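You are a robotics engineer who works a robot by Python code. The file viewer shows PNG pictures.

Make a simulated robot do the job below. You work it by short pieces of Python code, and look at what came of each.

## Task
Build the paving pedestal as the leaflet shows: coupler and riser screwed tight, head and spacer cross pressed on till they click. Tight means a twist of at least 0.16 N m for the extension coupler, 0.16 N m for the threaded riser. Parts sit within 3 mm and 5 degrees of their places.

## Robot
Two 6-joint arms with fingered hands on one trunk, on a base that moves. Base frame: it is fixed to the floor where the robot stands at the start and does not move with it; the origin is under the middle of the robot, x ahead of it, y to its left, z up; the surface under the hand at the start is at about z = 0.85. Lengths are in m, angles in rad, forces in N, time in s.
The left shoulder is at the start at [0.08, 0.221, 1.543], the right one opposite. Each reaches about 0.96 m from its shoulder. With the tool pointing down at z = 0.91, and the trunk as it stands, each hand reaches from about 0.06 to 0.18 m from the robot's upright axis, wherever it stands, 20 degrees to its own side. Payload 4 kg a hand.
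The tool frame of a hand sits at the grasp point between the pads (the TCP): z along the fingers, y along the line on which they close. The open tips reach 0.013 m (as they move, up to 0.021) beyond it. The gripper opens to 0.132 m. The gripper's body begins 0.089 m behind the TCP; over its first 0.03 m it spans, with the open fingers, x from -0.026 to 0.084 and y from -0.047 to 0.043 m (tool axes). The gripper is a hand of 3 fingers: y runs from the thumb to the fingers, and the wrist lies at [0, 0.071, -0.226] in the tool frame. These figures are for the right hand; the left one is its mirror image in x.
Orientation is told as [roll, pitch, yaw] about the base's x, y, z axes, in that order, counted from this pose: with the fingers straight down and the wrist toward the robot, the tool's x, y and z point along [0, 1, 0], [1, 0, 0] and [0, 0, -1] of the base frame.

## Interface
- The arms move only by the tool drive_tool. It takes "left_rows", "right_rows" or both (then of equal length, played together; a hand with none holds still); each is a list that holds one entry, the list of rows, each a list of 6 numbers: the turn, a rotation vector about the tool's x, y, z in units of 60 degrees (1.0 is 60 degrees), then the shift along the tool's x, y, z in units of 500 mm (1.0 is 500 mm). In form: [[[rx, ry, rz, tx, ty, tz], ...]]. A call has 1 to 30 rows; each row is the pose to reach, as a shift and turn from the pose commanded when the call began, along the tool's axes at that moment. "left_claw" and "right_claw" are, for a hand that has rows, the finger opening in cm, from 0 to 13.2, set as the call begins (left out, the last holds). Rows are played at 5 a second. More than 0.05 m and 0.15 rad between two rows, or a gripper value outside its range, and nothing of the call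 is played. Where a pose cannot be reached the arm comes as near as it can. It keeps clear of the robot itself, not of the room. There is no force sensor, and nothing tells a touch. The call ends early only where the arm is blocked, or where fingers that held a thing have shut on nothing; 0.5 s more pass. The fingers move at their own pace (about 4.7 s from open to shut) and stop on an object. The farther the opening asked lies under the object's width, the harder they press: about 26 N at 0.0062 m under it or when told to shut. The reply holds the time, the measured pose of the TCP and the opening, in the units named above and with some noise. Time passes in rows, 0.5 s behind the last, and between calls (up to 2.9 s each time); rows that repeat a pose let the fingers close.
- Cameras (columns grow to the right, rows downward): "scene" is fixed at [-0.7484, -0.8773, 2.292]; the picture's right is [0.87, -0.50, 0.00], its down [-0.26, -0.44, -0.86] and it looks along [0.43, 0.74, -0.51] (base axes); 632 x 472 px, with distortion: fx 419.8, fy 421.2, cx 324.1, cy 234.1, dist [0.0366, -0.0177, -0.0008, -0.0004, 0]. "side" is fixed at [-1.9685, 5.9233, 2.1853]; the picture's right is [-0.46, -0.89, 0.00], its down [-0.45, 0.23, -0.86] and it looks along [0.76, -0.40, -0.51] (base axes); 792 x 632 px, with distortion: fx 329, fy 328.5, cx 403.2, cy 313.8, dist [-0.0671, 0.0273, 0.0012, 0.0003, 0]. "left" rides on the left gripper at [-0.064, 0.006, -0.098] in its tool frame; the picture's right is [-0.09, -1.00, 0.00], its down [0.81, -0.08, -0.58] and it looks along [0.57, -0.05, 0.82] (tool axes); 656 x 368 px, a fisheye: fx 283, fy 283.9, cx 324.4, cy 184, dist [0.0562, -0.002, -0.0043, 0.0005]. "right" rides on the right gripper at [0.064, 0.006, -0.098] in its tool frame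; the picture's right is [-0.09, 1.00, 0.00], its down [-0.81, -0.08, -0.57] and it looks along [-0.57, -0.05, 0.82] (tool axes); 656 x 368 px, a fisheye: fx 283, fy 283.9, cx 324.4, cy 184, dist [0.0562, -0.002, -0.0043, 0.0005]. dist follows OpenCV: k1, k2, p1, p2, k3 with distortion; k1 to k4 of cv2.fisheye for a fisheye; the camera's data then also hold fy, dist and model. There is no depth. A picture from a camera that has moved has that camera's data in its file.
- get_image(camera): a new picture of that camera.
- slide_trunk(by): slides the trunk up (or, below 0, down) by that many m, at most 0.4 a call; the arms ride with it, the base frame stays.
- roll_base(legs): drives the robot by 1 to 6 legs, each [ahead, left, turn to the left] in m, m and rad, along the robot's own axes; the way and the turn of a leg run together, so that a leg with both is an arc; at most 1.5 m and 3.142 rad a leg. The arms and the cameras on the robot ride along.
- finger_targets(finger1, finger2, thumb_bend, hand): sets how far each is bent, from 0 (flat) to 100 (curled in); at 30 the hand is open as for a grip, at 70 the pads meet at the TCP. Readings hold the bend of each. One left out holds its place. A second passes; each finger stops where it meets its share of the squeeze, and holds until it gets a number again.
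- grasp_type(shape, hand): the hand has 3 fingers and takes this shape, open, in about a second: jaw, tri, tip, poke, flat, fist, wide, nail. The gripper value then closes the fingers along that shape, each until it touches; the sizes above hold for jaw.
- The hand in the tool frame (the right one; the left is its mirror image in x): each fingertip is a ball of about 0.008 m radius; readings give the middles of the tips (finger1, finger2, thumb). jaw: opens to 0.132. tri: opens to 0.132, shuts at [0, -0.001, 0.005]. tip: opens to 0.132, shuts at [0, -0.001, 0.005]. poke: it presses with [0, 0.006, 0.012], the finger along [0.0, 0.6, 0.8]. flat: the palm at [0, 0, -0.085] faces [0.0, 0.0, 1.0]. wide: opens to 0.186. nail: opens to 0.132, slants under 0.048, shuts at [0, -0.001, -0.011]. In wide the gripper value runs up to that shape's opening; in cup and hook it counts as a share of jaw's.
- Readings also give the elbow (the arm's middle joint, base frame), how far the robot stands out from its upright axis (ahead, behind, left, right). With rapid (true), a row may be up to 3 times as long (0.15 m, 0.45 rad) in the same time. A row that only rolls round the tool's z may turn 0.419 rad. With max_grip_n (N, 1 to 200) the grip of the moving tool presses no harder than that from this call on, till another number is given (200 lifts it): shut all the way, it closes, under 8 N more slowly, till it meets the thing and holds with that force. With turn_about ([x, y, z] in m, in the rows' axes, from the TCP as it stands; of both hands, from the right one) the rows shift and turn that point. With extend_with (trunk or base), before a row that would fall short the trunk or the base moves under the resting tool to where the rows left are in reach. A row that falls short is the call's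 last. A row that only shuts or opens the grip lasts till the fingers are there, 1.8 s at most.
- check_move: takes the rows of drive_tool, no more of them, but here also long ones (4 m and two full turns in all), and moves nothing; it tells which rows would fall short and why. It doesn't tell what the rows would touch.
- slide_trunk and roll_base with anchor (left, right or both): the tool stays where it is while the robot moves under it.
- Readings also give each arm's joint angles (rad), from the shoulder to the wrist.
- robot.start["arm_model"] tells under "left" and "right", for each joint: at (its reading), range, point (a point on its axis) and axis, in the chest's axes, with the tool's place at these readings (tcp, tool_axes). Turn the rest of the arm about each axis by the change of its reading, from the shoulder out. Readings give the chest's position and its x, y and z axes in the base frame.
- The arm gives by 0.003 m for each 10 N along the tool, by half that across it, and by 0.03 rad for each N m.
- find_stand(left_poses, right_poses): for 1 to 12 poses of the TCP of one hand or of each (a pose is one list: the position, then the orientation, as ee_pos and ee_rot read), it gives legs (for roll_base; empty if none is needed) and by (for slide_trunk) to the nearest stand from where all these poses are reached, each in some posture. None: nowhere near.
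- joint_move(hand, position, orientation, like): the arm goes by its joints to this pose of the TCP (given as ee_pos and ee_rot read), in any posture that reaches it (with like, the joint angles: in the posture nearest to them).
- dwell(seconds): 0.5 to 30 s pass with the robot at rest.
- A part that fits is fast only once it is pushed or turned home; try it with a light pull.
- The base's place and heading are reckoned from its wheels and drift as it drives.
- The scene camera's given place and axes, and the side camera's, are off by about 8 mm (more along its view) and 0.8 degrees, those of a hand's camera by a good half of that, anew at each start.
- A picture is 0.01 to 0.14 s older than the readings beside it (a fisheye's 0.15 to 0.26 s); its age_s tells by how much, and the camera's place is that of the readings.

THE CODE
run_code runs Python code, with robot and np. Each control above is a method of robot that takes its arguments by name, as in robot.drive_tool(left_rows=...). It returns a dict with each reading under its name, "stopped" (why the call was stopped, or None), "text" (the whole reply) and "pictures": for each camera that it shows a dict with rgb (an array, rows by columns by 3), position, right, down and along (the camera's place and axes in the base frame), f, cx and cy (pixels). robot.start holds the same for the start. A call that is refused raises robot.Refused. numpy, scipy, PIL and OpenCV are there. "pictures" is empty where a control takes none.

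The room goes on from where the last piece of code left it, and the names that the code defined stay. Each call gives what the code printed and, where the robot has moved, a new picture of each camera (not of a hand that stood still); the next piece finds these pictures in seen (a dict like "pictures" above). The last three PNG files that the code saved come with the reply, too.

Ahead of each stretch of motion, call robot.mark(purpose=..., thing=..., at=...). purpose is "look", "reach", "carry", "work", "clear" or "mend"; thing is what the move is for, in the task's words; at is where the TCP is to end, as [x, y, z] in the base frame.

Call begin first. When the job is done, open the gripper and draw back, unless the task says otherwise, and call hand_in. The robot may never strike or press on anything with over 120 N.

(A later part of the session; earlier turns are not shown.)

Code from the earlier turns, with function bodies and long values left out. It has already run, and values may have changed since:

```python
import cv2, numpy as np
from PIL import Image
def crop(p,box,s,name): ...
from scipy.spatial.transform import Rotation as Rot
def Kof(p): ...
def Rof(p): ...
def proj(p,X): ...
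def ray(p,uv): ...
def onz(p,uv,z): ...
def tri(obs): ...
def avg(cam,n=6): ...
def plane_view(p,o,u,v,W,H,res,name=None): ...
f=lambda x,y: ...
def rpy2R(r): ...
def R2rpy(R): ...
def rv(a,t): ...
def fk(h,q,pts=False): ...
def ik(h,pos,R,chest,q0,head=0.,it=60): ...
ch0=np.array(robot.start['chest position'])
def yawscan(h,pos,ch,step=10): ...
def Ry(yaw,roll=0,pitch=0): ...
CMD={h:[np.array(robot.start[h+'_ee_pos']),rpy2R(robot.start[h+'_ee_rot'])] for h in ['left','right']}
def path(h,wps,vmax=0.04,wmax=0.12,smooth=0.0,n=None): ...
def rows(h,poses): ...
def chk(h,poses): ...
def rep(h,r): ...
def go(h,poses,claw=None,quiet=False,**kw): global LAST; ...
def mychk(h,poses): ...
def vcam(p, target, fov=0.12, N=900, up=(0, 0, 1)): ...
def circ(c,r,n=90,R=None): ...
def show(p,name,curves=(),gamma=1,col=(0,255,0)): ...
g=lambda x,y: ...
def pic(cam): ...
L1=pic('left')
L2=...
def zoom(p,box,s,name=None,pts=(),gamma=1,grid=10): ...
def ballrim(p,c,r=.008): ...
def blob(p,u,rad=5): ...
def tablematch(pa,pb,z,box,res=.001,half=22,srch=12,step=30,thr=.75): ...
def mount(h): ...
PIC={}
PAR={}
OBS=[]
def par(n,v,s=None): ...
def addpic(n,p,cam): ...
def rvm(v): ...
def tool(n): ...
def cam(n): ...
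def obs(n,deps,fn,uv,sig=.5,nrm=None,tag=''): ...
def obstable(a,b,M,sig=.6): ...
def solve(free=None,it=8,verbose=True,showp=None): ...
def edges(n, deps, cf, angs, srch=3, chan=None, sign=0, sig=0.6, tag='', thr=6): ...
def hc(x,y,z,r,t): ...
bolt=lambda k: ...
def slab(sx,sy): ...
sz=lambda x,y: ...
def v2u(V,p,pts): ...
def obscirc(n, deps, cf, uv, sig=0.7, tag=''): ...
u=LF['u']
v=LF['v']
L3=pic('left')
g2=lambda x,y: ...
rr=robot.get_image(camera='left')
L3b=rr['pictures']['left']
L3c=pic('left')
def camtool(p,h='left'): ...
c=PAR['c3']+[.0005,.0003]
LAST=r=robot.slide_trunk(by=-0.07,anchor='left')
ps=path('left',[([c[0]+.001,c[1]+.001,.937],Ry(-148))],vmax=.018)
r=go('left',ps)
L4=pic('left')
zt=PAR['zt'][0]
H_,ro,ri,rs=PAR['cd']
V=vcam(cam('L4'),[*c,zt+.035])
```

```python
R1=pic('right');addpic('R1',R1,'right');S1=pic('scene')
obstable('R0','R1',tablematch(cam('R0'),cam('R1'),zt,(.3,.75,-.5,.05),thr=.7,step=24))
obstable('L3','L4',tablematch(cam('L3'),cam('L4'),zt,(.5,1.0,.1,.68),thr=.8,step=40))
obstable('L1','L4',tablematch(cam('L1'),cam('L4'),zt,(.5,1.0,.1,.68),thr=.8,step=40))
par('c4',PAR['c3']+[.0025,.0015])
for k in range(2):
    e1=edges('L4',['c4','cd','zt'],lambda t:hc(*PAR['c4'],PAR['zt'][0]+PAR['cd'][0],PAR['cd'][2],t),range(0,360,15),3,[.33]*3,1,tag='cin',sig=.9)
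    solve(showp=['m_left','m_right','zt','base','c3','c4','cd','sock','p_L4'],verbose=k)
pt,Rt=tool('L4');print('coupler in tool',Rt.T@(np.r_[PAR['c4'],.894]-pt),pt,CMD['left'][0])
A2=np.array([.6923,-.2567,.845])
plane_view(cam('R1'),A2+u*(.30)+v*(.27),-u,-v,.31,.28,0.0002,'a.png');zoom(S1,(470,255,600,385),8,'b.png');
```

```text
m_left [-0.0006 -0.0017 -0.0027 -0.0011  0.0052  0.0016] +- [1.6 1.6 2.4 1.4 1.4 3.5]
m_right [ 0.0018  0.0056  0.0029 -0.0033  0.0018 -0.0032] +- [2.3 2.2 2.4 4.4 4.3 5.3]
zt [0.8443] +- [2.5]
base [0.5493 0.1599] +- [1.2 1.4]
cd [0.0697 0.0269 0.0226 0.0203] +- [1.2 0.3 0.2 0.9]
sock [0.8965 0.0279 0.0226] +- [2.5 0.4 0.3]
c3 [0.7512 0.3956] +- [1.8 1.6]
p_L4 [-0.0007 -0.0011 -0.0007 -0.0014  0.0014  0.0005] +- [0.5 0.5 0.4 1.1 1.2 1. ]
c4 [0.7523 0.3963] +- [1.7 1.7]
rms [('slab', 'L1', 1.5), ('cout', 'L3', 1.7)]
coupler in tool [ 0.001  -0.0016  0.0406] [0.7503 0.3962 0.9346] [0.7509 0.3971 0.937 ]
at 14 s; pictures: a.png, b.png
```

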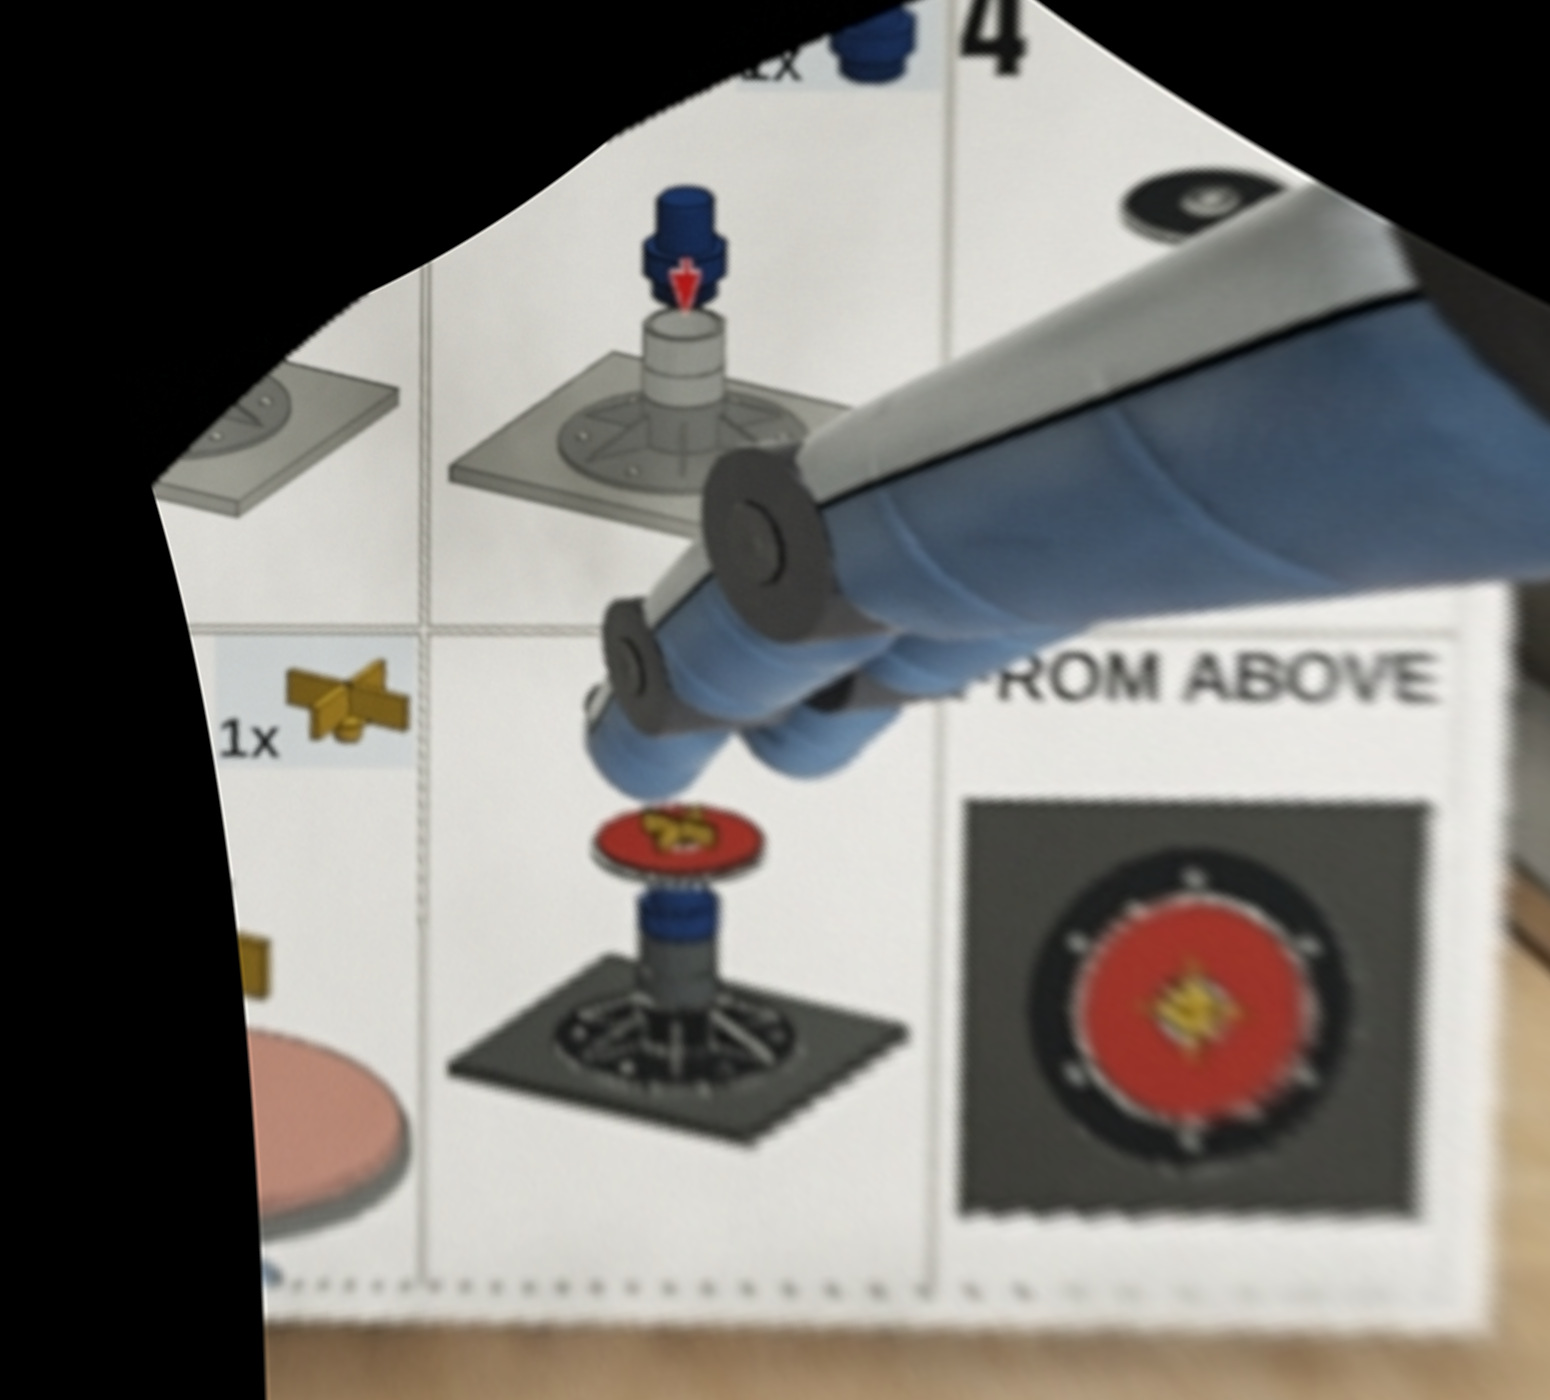

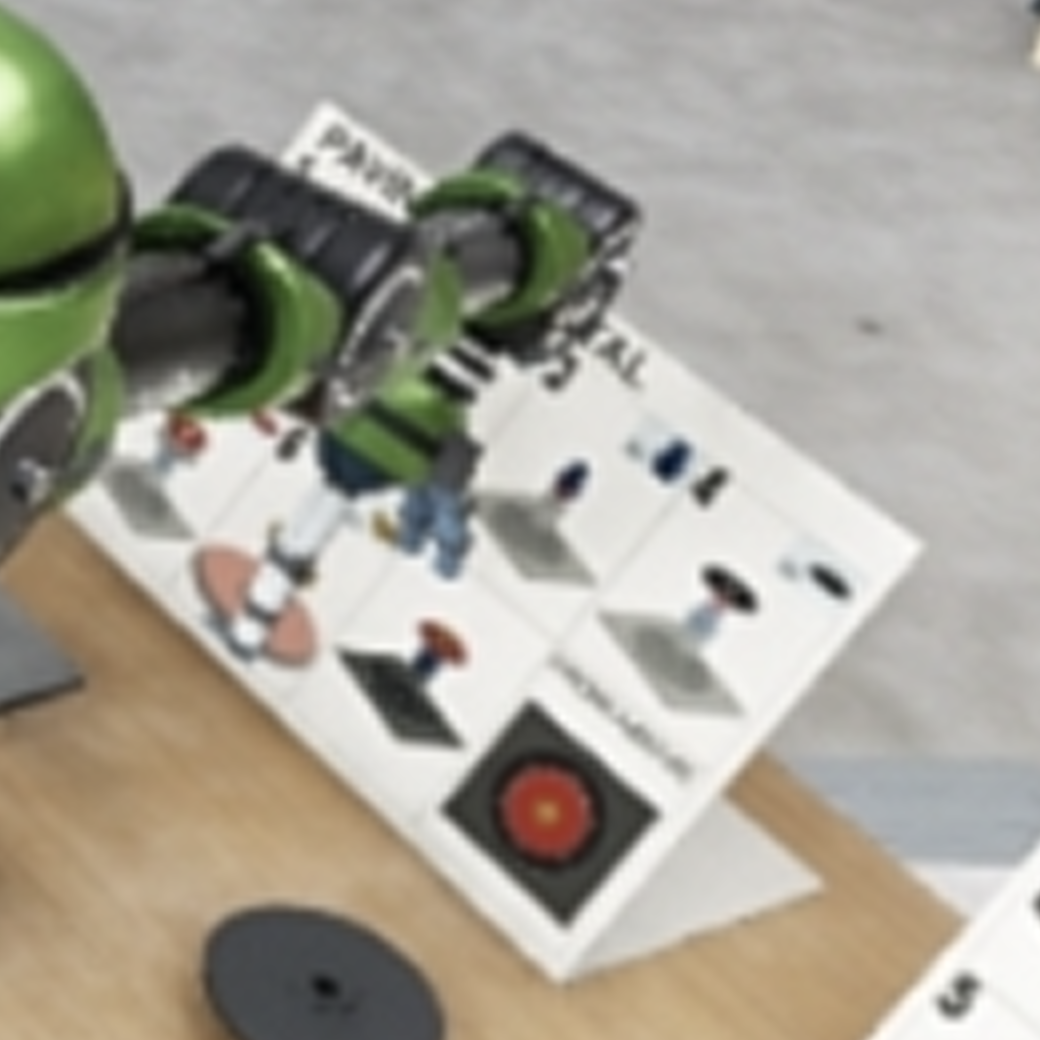

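```python
hold=lambda h,n=1:[(CMD[h][0].copy(),CMD[h][1].copy())]*n
ps=path('left',[([.7534,.3975,.900],Ry(-148))],vmax=.016)
r=chk('left',ps)
if 'fall short' not in r['text']:
    r=go('left',ps,claw=7.2)
    r=go('left',hold('left'),claw=0)
    L5=pic('left');addpic('L5',L5,'left');c=PAR['c4'];zt=PAR['zt'][0];H_,ro,ri,rs=PAR['cd']
    pt,Rt=tool('L5');C5=cam('L5')
    zoom(L5,(190,60,470,280),5,'a.png',np.concatenate([proj(C5,ballrim(C5,pt+Rt@t)) for t in L5['tips']]+[proj(C5,circ([*c,zt+H_],r_)) for r_ in (ro,ri)]));
```

```text
4 rows: every row is in reach
left fingertips at the last pose, as now bent (base frame): [[0.704, 0.381, 0.894], [0.717, 0.36, 0.894], [0.796, 0.424, 0.895]]
t 16.5 stopped None | pos [0.7526 0.3962 0.9003] rot [   0.06    0.29 -147.94] open 0.0721 bend [48.0, 48.0, 48.0]
   meas-cmd mm [-0.8 -1.3  0.3] deg [ 0.1  -0.27  0.06] q [0.222, 0.822, 0.0, 0.497, -0.351, -0.672, -2.599] chest [0.006, 0.001, 1.4773]
   tips [[-0.0119, 0.0438, 0.0052], [0.0123, 0.0437, 0.0058], [-0.0005, -0.0448, 0.0037]]
t 18.4 stopped None | pos [0.7529 0.3966 0.8992] rot [   0.06    0.29 -147.94] open 0.0485 bend [55.0, 55.0, 55.0]
   meas-cmd mm [-0.5 -0.9 -0.8] deg [ 0.1  -0.27  0.06] q [0.222, 0.82, 0.0, 0.501, -0.349, -0.674, -2.601] chest [0.0062, 0.0011, 1.4773]
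   tips [[-0.0118, 0.033, 0.0046], [0.012, 0.0321, 0.0051], [-0.0003, -0.0313, 0.0025]]
at 18 s; pictures: scene, left, side, a.png
```

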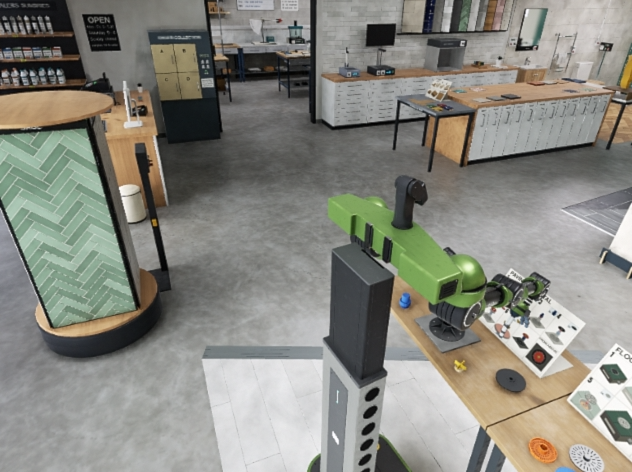

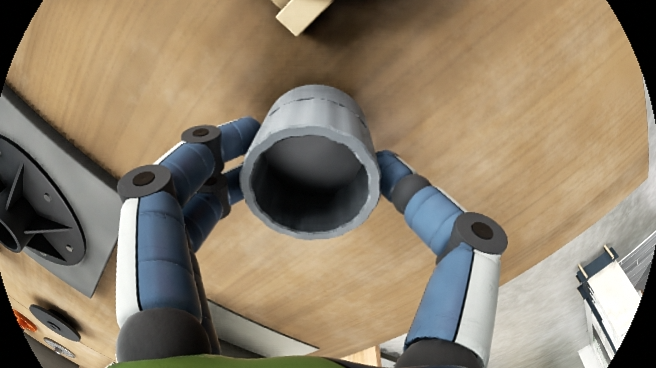

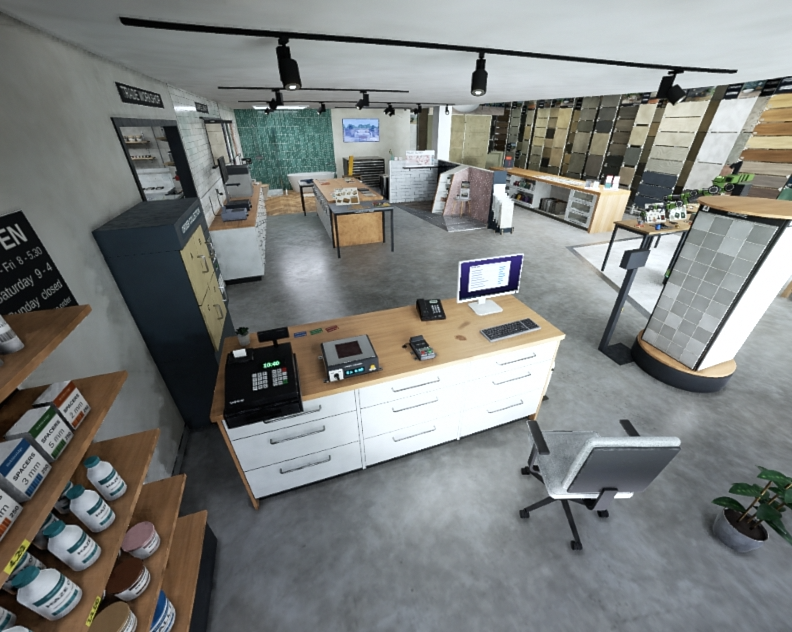

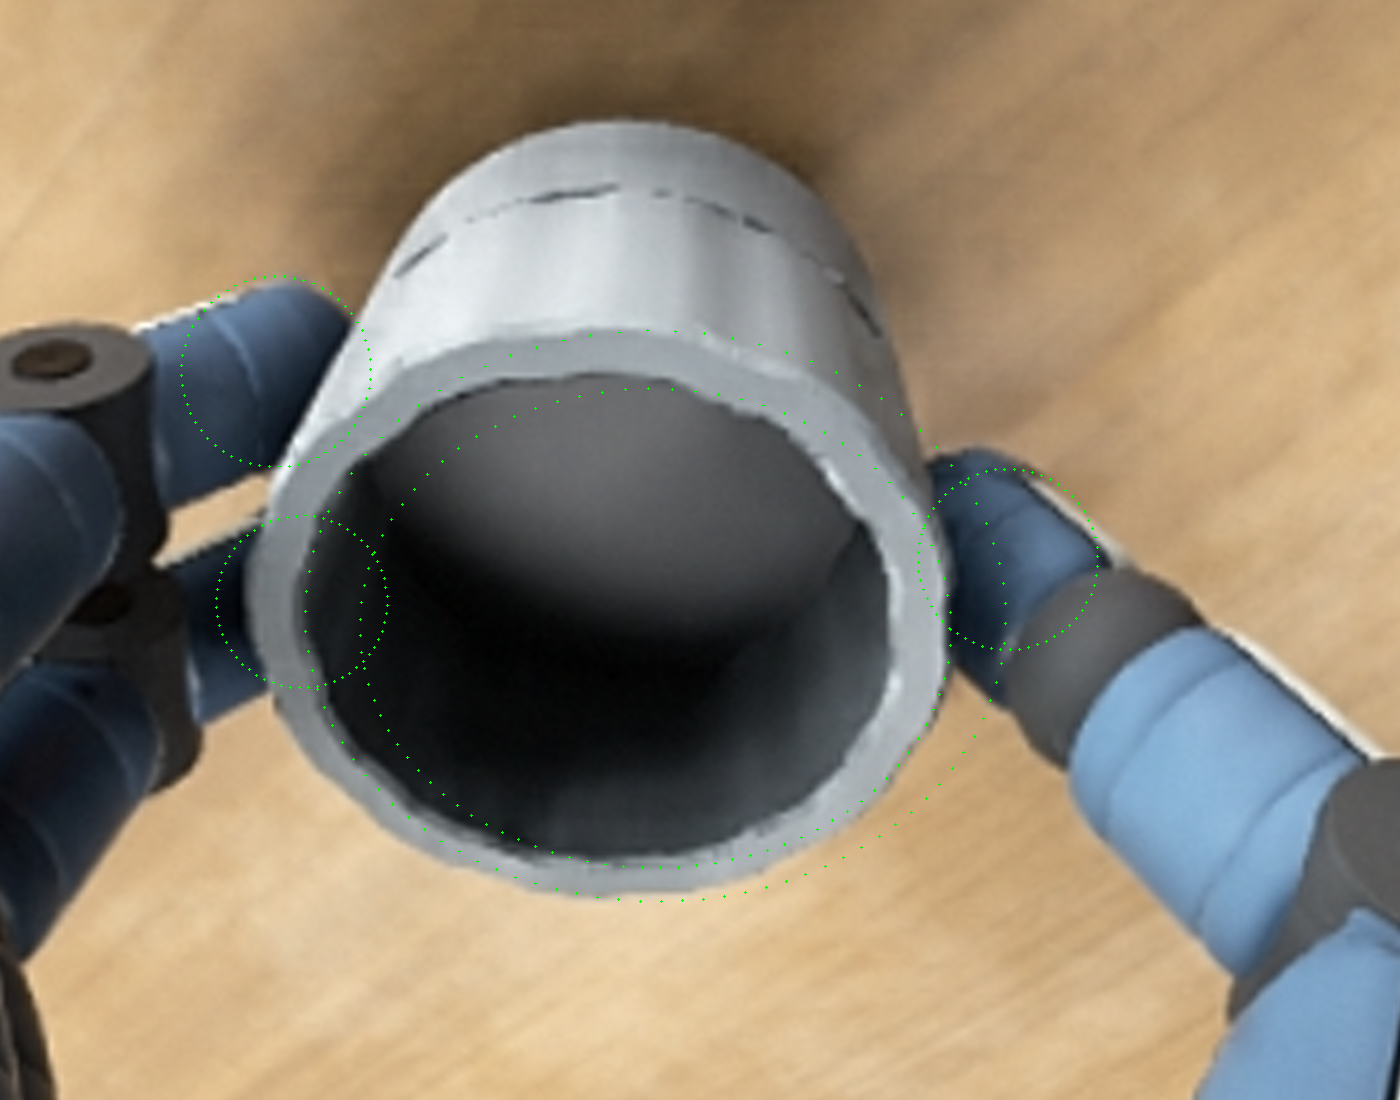

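```python
b=PAR['base']
robot.mark(purpose='carry',thing='extension coupler',at=[float(b[0]),float(b[1]),.945])
LAST=r=robot.slide_trunk(by=0.10);CMD['left'][0][2]+=.10;CMD['right'][0][2]+=.10;rep('left',r)
L6=pic('left');addpic('L6',L6,'left')
print(yawscan('left',[*b,.98],np.array(LAST['chest position']),5));print(yawscan('left',[*b,.94],np.array(LAST['chest position']),5))
OFF=np.array([0,.004,0])
ps=path('left',[(np.r_[b,.98]-Ry(-72)@OFF,Ry(-72))],vmax=.035)
r=chk('left',ps)
if 'fall short' not in r['text']:
    r=go('left',ps)
    L7=pic('left');addpic('L7',L7,'left')
    zoom(L7,(100,0,560,300),3.4,'a.png',proj(cam('L7'),np.r_[bolt(np.arange(6)),circ([*b,PAR['sock'][0]],PAR['sock'][2]),[slab(a,b_) for a in(-1,1) for b_ in(-1,1)]]));
```

```text
t 20.2 stopped None | pos [0.7521 0.3975 0.9991] rot [   0.06    0.29 -147.94] open 0.0485 bend [55.0, 55.0, 55.0]
   meas-cmd mm [-1.3  0.  -0.9] deg [ 0.1  -0.27  0.06] q [0.223, 0.819, 0.0, 0.501, -0.349, -0.672, -2.601] chest [0.0071, 0.0019, 1.578]
   tips [[-0.0118, 0.033, 0.0046], [0.012, 0.0321, 0.0051], [-0.0003, -0.0313, 0.0025]]
....#|##################|####..............|..........########|###############...|....
....#|##################|########..........|......############|###############...|....
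15 rows: every row is in reach
left fingertips at the last pose, as now bent (base frame): [[0.546, 0.128, 0.973], [0.568, 0.136, 0.973], [0.537, 0.192, 0.975]]
t 24.5 stopped None | pos [0.547  0.163  0.9786] rot [ -0.06   0.06 -71.73] open 0.0484 bend [55.0, 55.0, 55.0]
   meas-cmd mm [-1.  -0.7 -1.4] deg [0.04 0.07 0.27] q [-0.251, 0.335, 0.0, 1.26, -0.62, -1.943, -1.127] chest [0.006, 0.0001, 1.5775]
   tips [[-0.0118, 0.033, 0.0046], [0.012, 0.0321, 0.0051], [-0.0003, -0.0313, 0.0025]]
at 24 s; pictures: scene, right, left, side, a.png
```

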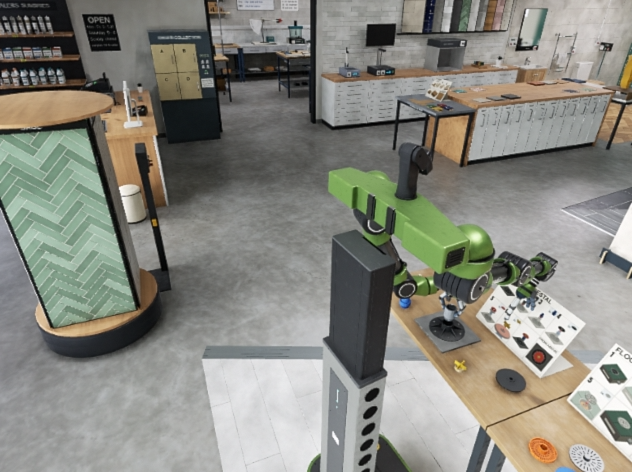

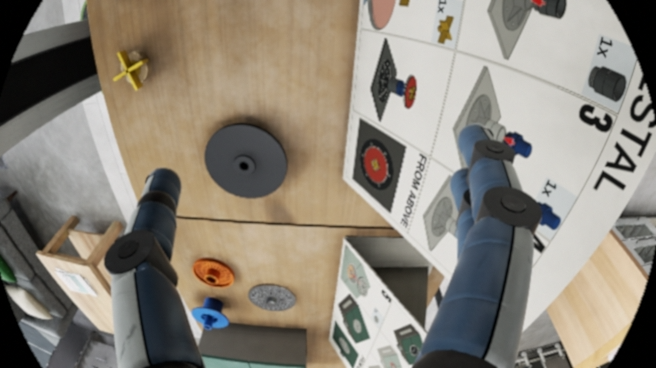

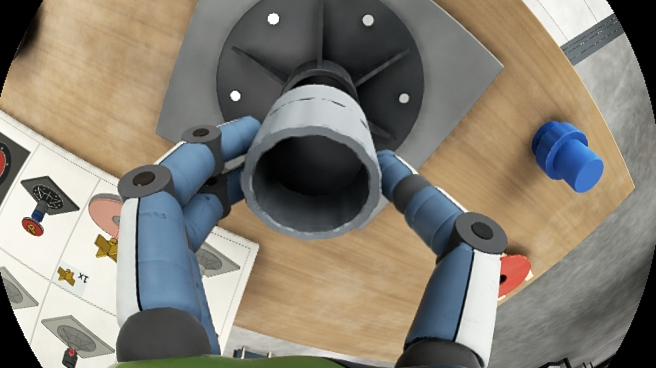

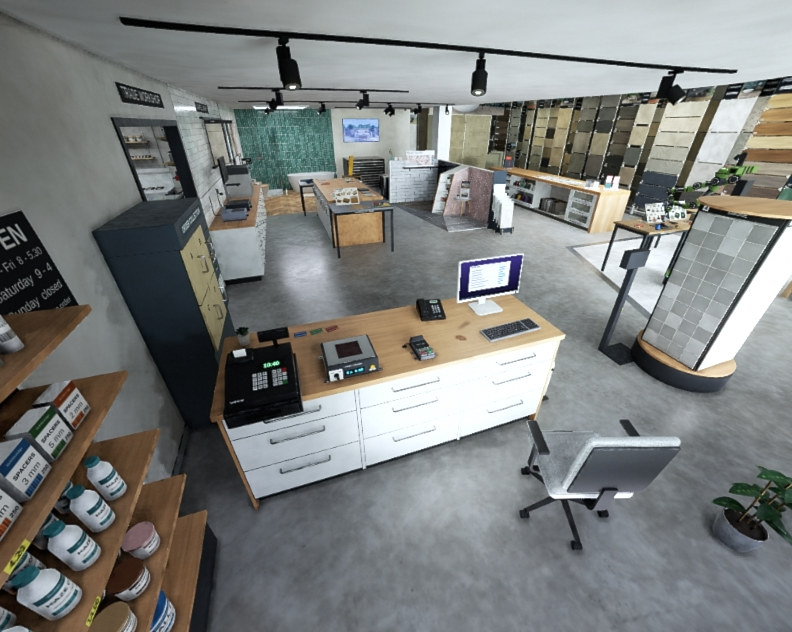

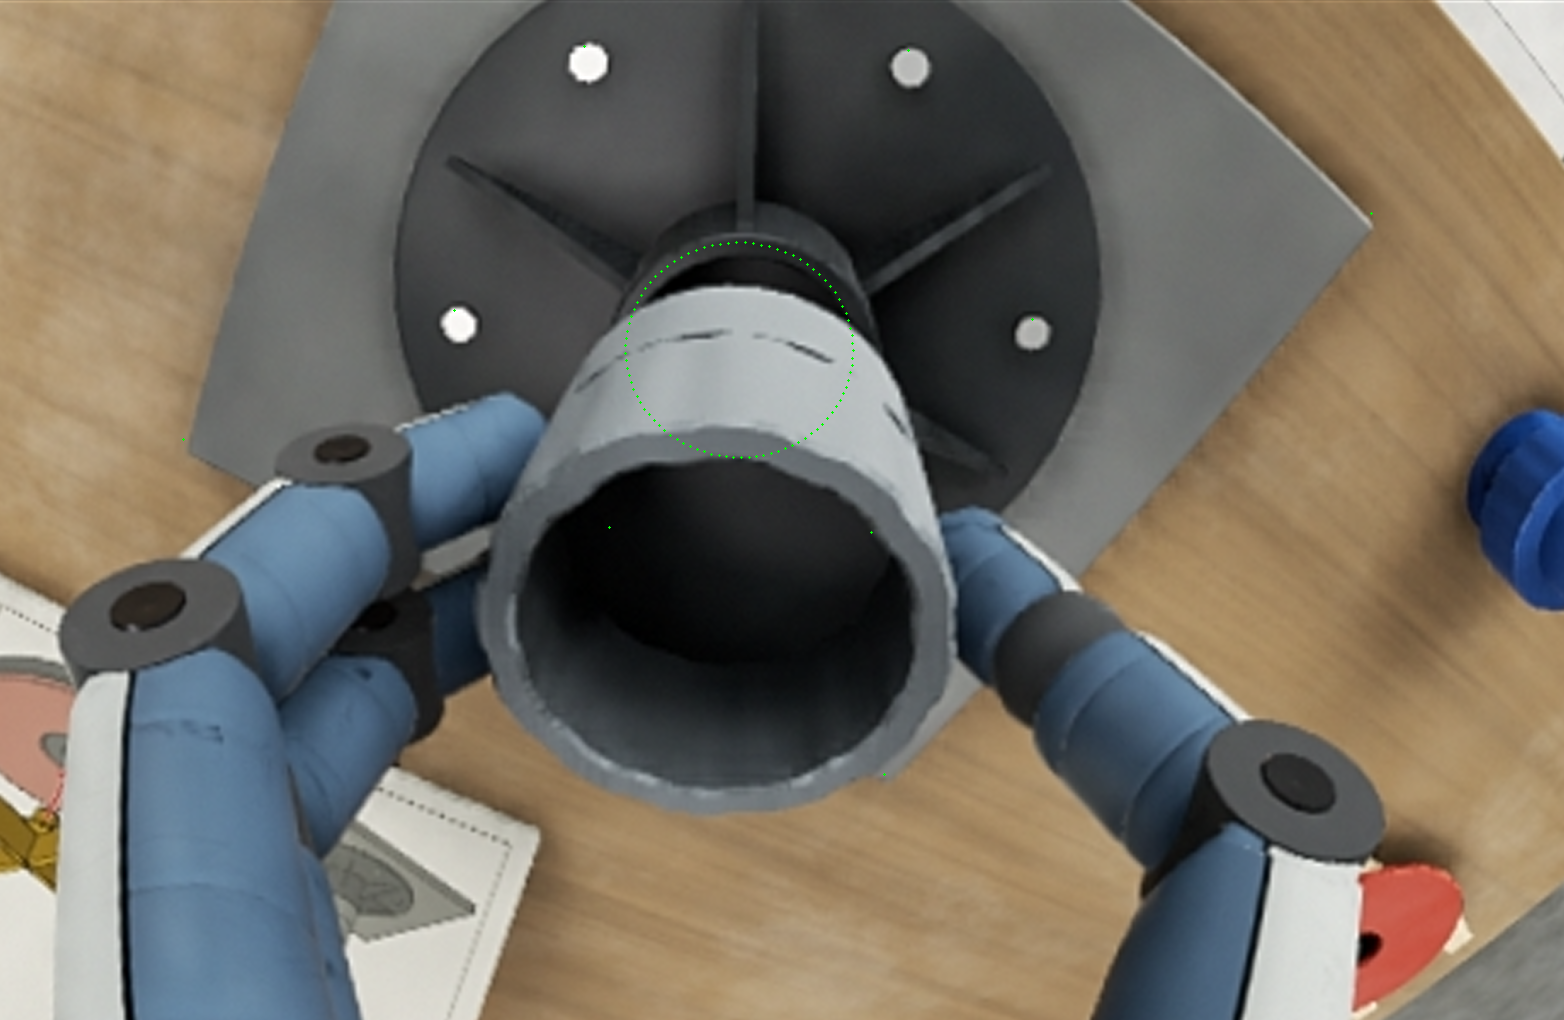

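```python
z7=lambda x,y:np.array([100+x/3.4,y/3.4])
for k,u_ in [(5,(458,324)),(4,(588,62)),(3,(910,67)),(2,(1032,332))]: obs('L7',['bolt','base'],lambda k=k:bolt(k),blob(L7,z7(*u_),9),.3)
for s_,u_ in [((-1,1),(1373,228)),((1,-1),(188,452))]: obs('L7',['slab','base'],lambda s_=s_:slab(*s_),z7(*u_),.6)
obs('L7',['lfl'],lambda:PAR['lfl'],z7(541,828),1.2)
solve(verbose=False)
def autobolts(n,ks,rad):
    for k in ks:
        u0=proj(cam(n),bolt(k))[0];u1=blob(PIC[n],u0,rad);print(n,k,(u1-u0).round(1),end='; ');obs(n,['bolt','base'],lambda k=k:bolt(k),u1,.35)
autobolts('L4',[2,3,1,0,5],4)
obstable('L1','L7',tablematch(cam('L1'),cam('L7'),PAR['zt'][0],(.4,1.0,.1,.68),thr=.75,step=30))
obstable('L1','L6',tablematch(cam('L1'),cam('L6'),PAR['zt'][0],(.4,1.0,.1,.68),thr=.8,step=40))
obstable('L4','L6',tablematch(cam('L4'),cam('L6'),PAR['zt'][0],(.4,1.0,.1,.68),thr=.8,step=40))
obstable('L4','L5',tablematch(cam('L4'),cam('L5'),PAR['zt'][0],(.4,1.0,.1,.68),thr=.8,step=40))
solve(verbose=False)
def az(n,c): d=cam(n)['position'][:2]-np.array(c)[:2];return np.degrees(np.arctan2(d[1],d[0]))
par('cb',[.018,.027],[.005,.002])
def held(n,key,dz,r_,t):
    # circle on a part held in the hand; key = top centre in tool axes + tilt; t counted in base-like axes
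    pt,Rt=tool(n);g_=PAR[key];Rg=rvm(np.r_[g_[3:5],0])
    return pt+(g_[:3]+np.c_[r_*np.cos(t),r_*np.sin(t),dz+0*t]@Rg.T)@Rt.T
par('hc',[0,.004,-.015,0,0],[.005,.005,.005,.1,.1])
for k in range(3):
    E={}
    for n,cn in [('L3','c3'),('L4','c4')]:
        a_=az(n,PAR[cn]);E[n]=edges(n,[cn,'cb','zt'],lambda t,cn=cn:hc(*PAR[cn],PAR['zt'][0]+PAR['cb'][0],PAR['cb'][1],t),np.arange(-60,61,10)+a_,4,[1,0,-1],1,tag='cb')
    for n in ['L5','L6','L7']:
        E[n]=np.r_[edges(n,['hc','cd'],lambda t,n=n:held(n,'hc',0,PAR['cd'][2],t),range(0,360,15),3,[.33]*3,1,tag='hin',sig=1.5),
          edges(n,['hc','cd','cb'],lambda t,n=n:held(n,'hc',PAR['cd'][0]-PAR['cb'][0],PAR['cb'][1],t),range(120,231,10),4,[1,0,-1] if n!='L7' else [-.33]*3,1,tag='hb',sig=.8)]
    e=edges('L7',['base','sock'],lambda t:hc(*PAR['base'],PAR['sock'][0],PAR['sock'][2],t),np.arange(-45,46,10)+az('L7',PAR['base']),2.5,[.33]*3,1,tag='sin',thr=3)
    solve(showp=['m_left','zt','base','cd','cb','sock','p_L7','hc','bolt'],verbose=k==2)
tt=np.linspace(0,6.28,80);C7=cam('L7')
zoom(L7,(220,40,410,250),5,'a.png',np.r_[proj(C7,np.r_[held('L7','hc',0,PAR['cd'][2],tt),held('L7','hc',PAR['cd'][0]-PAR['cb'][0],PAR['cb'][1],tt),circ([*PAR['base'],PAR['sock'][0]],PAR['sock'][2]),circ([*PAR['base'],PAR['sock'][0]],PAR['sock'][1])])],gamma=.6)
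print('spigot end',held('L7','hc',PAR['cd'][0],0,np.zeros(1)),'top',held('L7','hc',0,0,np.zeros(1)),'tool',tool('L7')[0],CMD['left'][0])
S7=pic('scene');zoom(S7,(415,285,480,350),12,'b.png')
V=vcam(C7,[*PAR['riser'][:2],.882]);show(V,'c.png');
```

```text
L4 2 [0.3 0.4]; L4 3 [-3.7  0.2]; L4 1 [-0.1  0.2]; L4 0 [0.1 0.3]; L4 5 [0.6 0.2]; m_left [-0.0026 -0.002  -0.0028 -0.0013  0.0055 -0.0021] +- [1.1 1.1 2.1 1.  1.1 3. ]
zt [0.8446] +- [2.2]
base [0.5494 0.1615] +- [0.8 0.8]
bolt [ 0.8638  0.0677 -0.1301] +- [2.2 0.2 3.2]
cd [0.0693 0.0269 0.0227 0.0205] +- [1.1 0.3 0.2 0.8]
sock [0.8964 0.0278 0.0235] +- [2.2 0.4 0.2]
p_L7 [-0.0005 -0.0004 -0.0001  0.0001  0.     -0.0011] +- [0.6 0.6 0.4 1.1 1.1 0.8]
cb [0.021  0.0273] +- [1.7 0.3]
hc [-0.0023  0.0038 -0.0149  0.0245  0.0076] +- [1.1 0.9 2.2 4.1 4.6]
rms [('slab', 'L1', 1.7), ('sin', 'L2', 1.3), ('bolt', 'L3', 1.4), ('cout', 'L3', 1.7), ('bolt', 'L4', 7.7)]
spigot end [[0.5464 0.1602 0.9239]] top [[0.5466 0.1584 0.9932]] tool [0.5476 0.1627 0.9783] [0.548  0.1637 0.98  ]
at 24 s; pictures: a.png, b.png, c.png
```

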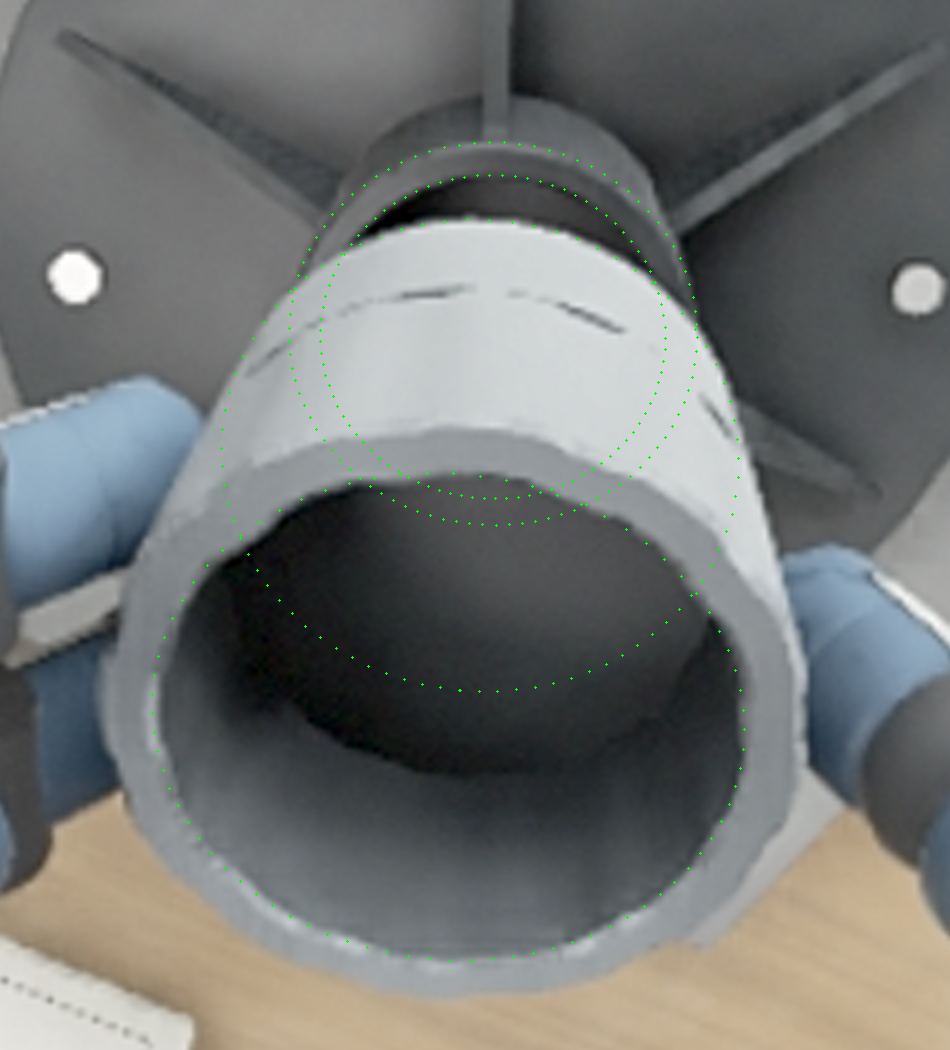

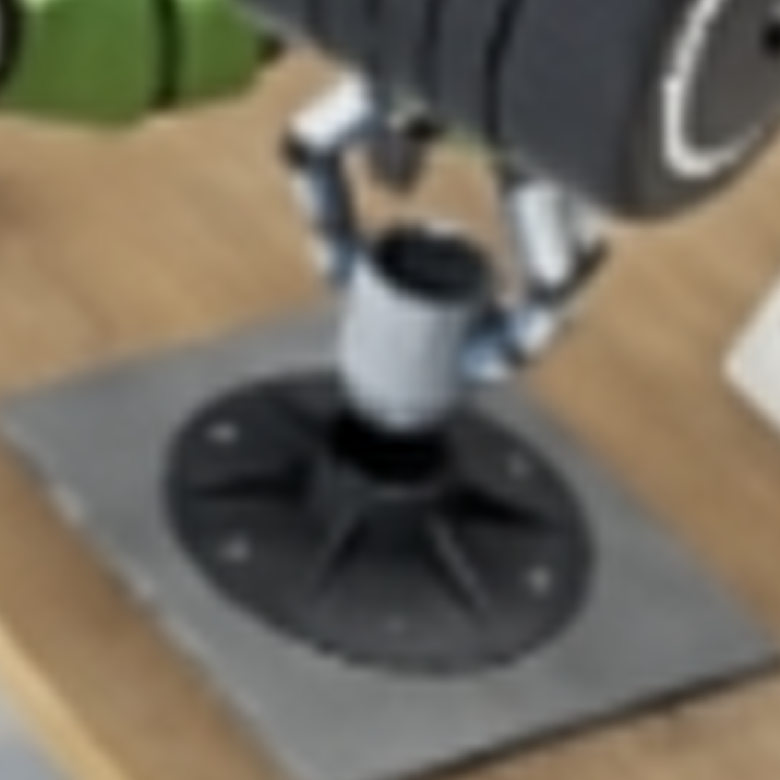

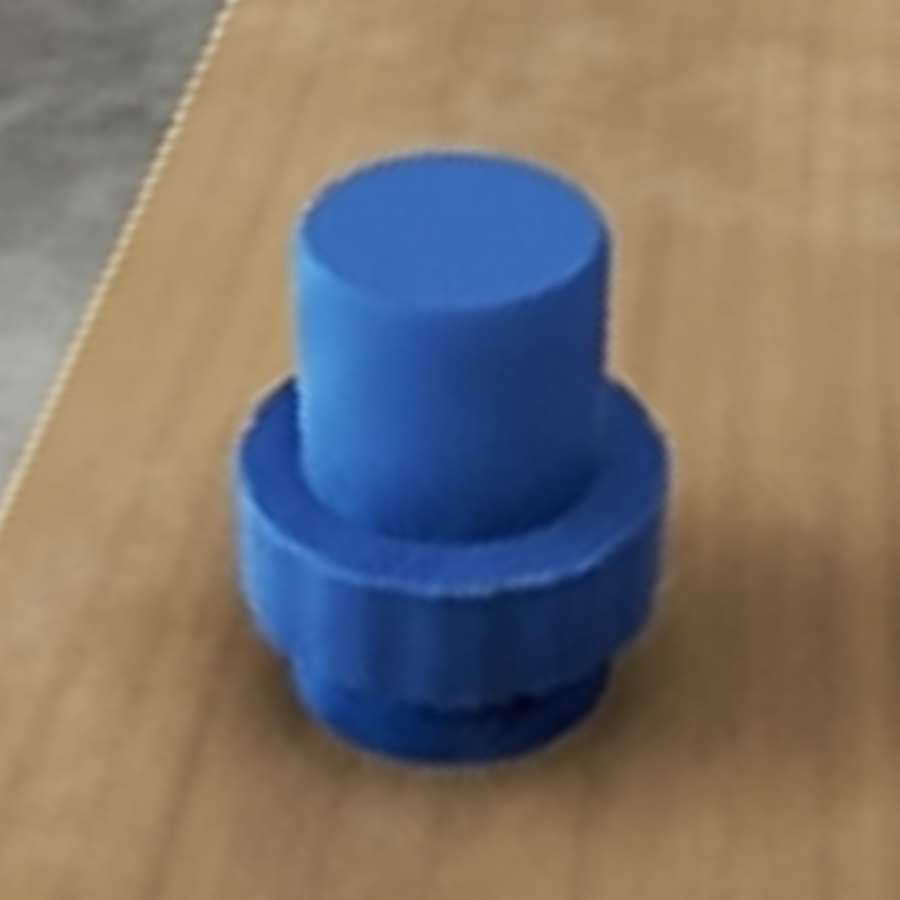

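```python
def prune(tag,lim):
    C={n:cam(n) for n in PIC};OBS[:]=[o for o in OBS if not(o['tag']==tag and np.sqrt(np.mean(o['f'](C)**2))>lim)]
prune('bolt',4)
OBS.append(dict(pics=[],deps=['hc'],tag='vee',f=lambda C:np.array([(PAR['hc'][0]+PAR['hc'][4]*.02)/.0008])))
def tipobs(n,t,uv): obs(n,[],lambda:tool(n)[0]+tool(n)[1]@np.array(t),np.array(uv),1.5,tag='tip')
tipobs('L2',[-.012,.0498,.005],(150+272/4.5,90+182/4.5));tipobs('L2',[.012,.0498,.005],(150+296/4.5,90+381/4.5))
for k in range(2):
    for n in ['L2','L3','L4']:
        e=edges(n,['base','sock'],lambda t:hc(*PAR['base'],PAR['sock'][0],PAR['sock'][2],t),range(0,360,15),2,[.33]*3,1,tag='sin',thr=5)
    solve(showp=['m_left','zt','base','cd','cb','sock','p_L7','hc','bolt'],verbose=k==1)
print('spigot end',held('L7','hc',PAR['cd'][0],0,np.zeros(1)),'top',held('L7','hc',0,0,np.zeros(1)),'tool',tool('L7')[0],CMD['left'][0])
for n in ['L1','L2','L3','L4','L5','L6','L7']:
    p=PIC[n];pt,Rt=camtool(p);e=lambda R:np.degrees(Rot.from_matrix(R@p['cmd'][1].T).as_rotvec()).round(2)
    print(n,'cam',((pt-p['cmd'][0])*1e3).round(1),e(Rt),'read',((p['tp']-p['cmd'][0])*1e3).round(1),e(p['tR']),'BA',((tool(n)[0]-p['cmd'][0])*1e3).round(1),e(tool(n)[1]))
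```

```text
m_left [-0.0012 -0.0016 -0.0052 -0.001   0.0051 -0.0018] +- [0.7 0.7 1.2 1.  1.  2.4]
zt [0.8475] +- [1.1]
base [0.5502 0.1612] +- [0.6 0.7]
bolt [ 0.8668  0.0674 -0.1304] +- [1.1 0.2 2.6]
cd [0.0684 0.027  0.0227 0.021 ] +- [1.  0.3 0.2 0.8]
sock [0.8994 0.0277 0.0234] +- [1.1 0.4 0.1]
p_L7 [-0.0009 -0.0006 -0.0002 -0.     -0.0001 -0.0011] +- [0.6 0.6 0.4 1.1 1.1 0.8]
cb [0.02   0.0274] +- [1.5 0.3]
hc [-0.0008  0.0043 -0.017   0.0248  0.007 ] +- [0.6 0.6 1.2 4.1 4.6]
rms [('slab', 'L1', 1.7), ('bolt', 'L3', 1.4), ('cout', 'L3', 1.6), ('sin', 'L3', 1.4)]
spigot end [[0.5476 0.16   0.9268]] top [[0.5478 0.1582 0.9952]] tool [0.5472 0.1626 0.9782] [0.548  0.1637 0.98  ]
L1 cam [-0.8 -0.1 -1.4] [ 0.17  0.05 -0.24] read [-0.9 -2.  -1.3] [ 0.15  0.06 -0.05] BA [-0.1 -0.8 -1.4] [ 0.2   0.01 -0.22]
L2 cam [-1.4 -0.7 -0.2] [0.26 0.19 0.21] read [-2.2  0.2 -2. ] [0.14 0.25 0.25] BA [-1.9 -0.  -1.2] [0.27 0.31 0.24]
L3 cam [-0. -2. -2.] [ 0.06 -0.17  0.05] read [-0.4 -1.4 -1.7] [ 0.2  -0.21  0.06] BA [ 0.7 -1.2 -1.3] [ 0.12 -0.26  0.1 ]
L4 cam [-0.2  0.8 -1.9] [ 0.09 -0.16  0.05] read [ 0.4 -0.3 -1.5] [ 0.1  -0.27  0.06] BA [-0.8 -0.7 -2.4] [ 0.03 -0.14  0.08]
L5 cam [-2.2 -1.3 -1.2] [ 0.11 -0.15 -0.01] read [-0.5 -0.9 -0.8] [ 0.1  -0.27  0.06] BA [-1.  -0.7 -0.7] [ 0.06 -0.24  0.04]
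L6 cam [-1.  -1.3 -1.6] [ 0.05 -0.17  0.06] read [-1.3  0.  -0.9] [ 0.1  -0.27  0.06] BA [-1.5 -0.8 -1. ] [ 0.08 -0.2   0.1 ]
L7 cam [ 1.2 -0.5 -1.9] [-0.03  0.15  0.13] read [-1.  -0.7 -1.4] [0.04 0.07 0.27] BA [-0.8 -1.2 -1.8] [0.   0.11 0.14]
at 24 s; pictures: none, as the robot has not moved
```

```python
BIAS={'left':np.array([-.0008,-.0009,-.0015]),'right':np.zeros(3)}
def partpose(h,key,top,yaw):
    g_=PAR[key];R=Ry(yaw)@rvm(np.r_[g_[3:5],0]).T
    return np.array(top)-R@g_[:3]-BIAS[h],R
b=PAR['base'].copy();Hc=PAR['cd'][0];zs=PAR['sock'][0]
ps=path('left',[partpose('left','hc',[*b,zs+Hc+.012],-64),partpose('left','hc',[*b,zs+Hc-.008],-62)],vmax=.007)
r=chk('left',ps)
def fitheld(n,key,new=None,ks=None,shoulder=True):
    if new: par(new,PAR[key].copy(),[.004,.004,.01,.05,.05]);key=new
    if ks is not None: autobolts(n,ks,10)
    for k in range(3):
        edges(n,[key,'cd'],lambda t:held(n,key,0,PAR['cd'][2],t),range(0,360,10),5 if k==0 else 3,[.33]*3,1,tag='hin',sig=1.2)
        if shoulder: edges(n,[key,'cd','cb'],lambda t:held(n,key,PAR['cd'][0]-PAR['cb'][0],PAR['cb'][1],t),range(120,231,10),3,[-.33]*3,1,tag='hb',sig=.8)
        solve(free=[key,'p_'+n],verbose=False)
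    pt,Rt=tool(n);ax=Rt@rvm(np.r_[PAR[key][3:5],0])@[0,0,-1]
    print('\n',key,PAR[key],'top',held(n,key,0,0,np.zeros(1))[0],'axis',ax,'tool-cmd',((pt-PIC[n]['cmd'][0])*1e3).round(1),np.degrees(Rot.from_matrix(Rt@PIC[n]['cmd'][1].T).as_rotvec()).round(2))
if 'fall short' not in r['text']:
    r=go('left',ps)
    L8=pic('left');addpic('L8',L8,'left');print(proj(cam('L8'),bolt(np.arange(6))))
    fitheld('L8','hc','hc8',[2,5])
    zoom(L8,(100,0,560,300),3.4,'a.png',gamma=.7);zoom(pic('scene'),(415,285,480,350),12,'b.png')
```

```text
8 rows: every row is in reach
left fingertips at the last pose, as now bent (base frame): [[0.554, 0.13, 0.938], [0.575, 0.142, 0.938], [0.534, 0.192, 0.939]]
t 26.3 stopped None | pos [0.5491 0.1654 0.9448] rot [ -0.34  -1.2  -62.17] open 0.0484 bend [55.0, 55.0, 55.0]
   meas-cmd mm [-0.7 -0.4  0.6] deg [ 0.22  0.05 -0.17] q [-0.225, 0.375, 0.0, 1.101, -0.525, -1.913, -0.93] chest [0.0049, 0.0004, 1.5762]
   tips [[-0.0118, 0.033, 0.0046], [0.012, 0.0321, 0.0051], [0.0004, -0.0319, 0.0026]]
[[262.3988 169.4723]
 [347.567  183.8938]
 [412.5245 125.2111]
 [389.8824  29.9397]
 [280.5741   8.1367]
 [221.4094  90.3882]]
L8 2 [0.6 0.5]; L8 5 [-0.   1.3]; 
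 hc8 [-0.0008  0.0038 -0.017   0.0176  0.0053] top [0.5494 0.1612 0.9615] axis [-0.0003  0.0033  1.    ] tool-cmd [-1.3 -1.2  0.3] [ 0.22  0.09 -0.26]
at 26 s; pictures: scene, left, side, a.png, b.png
```

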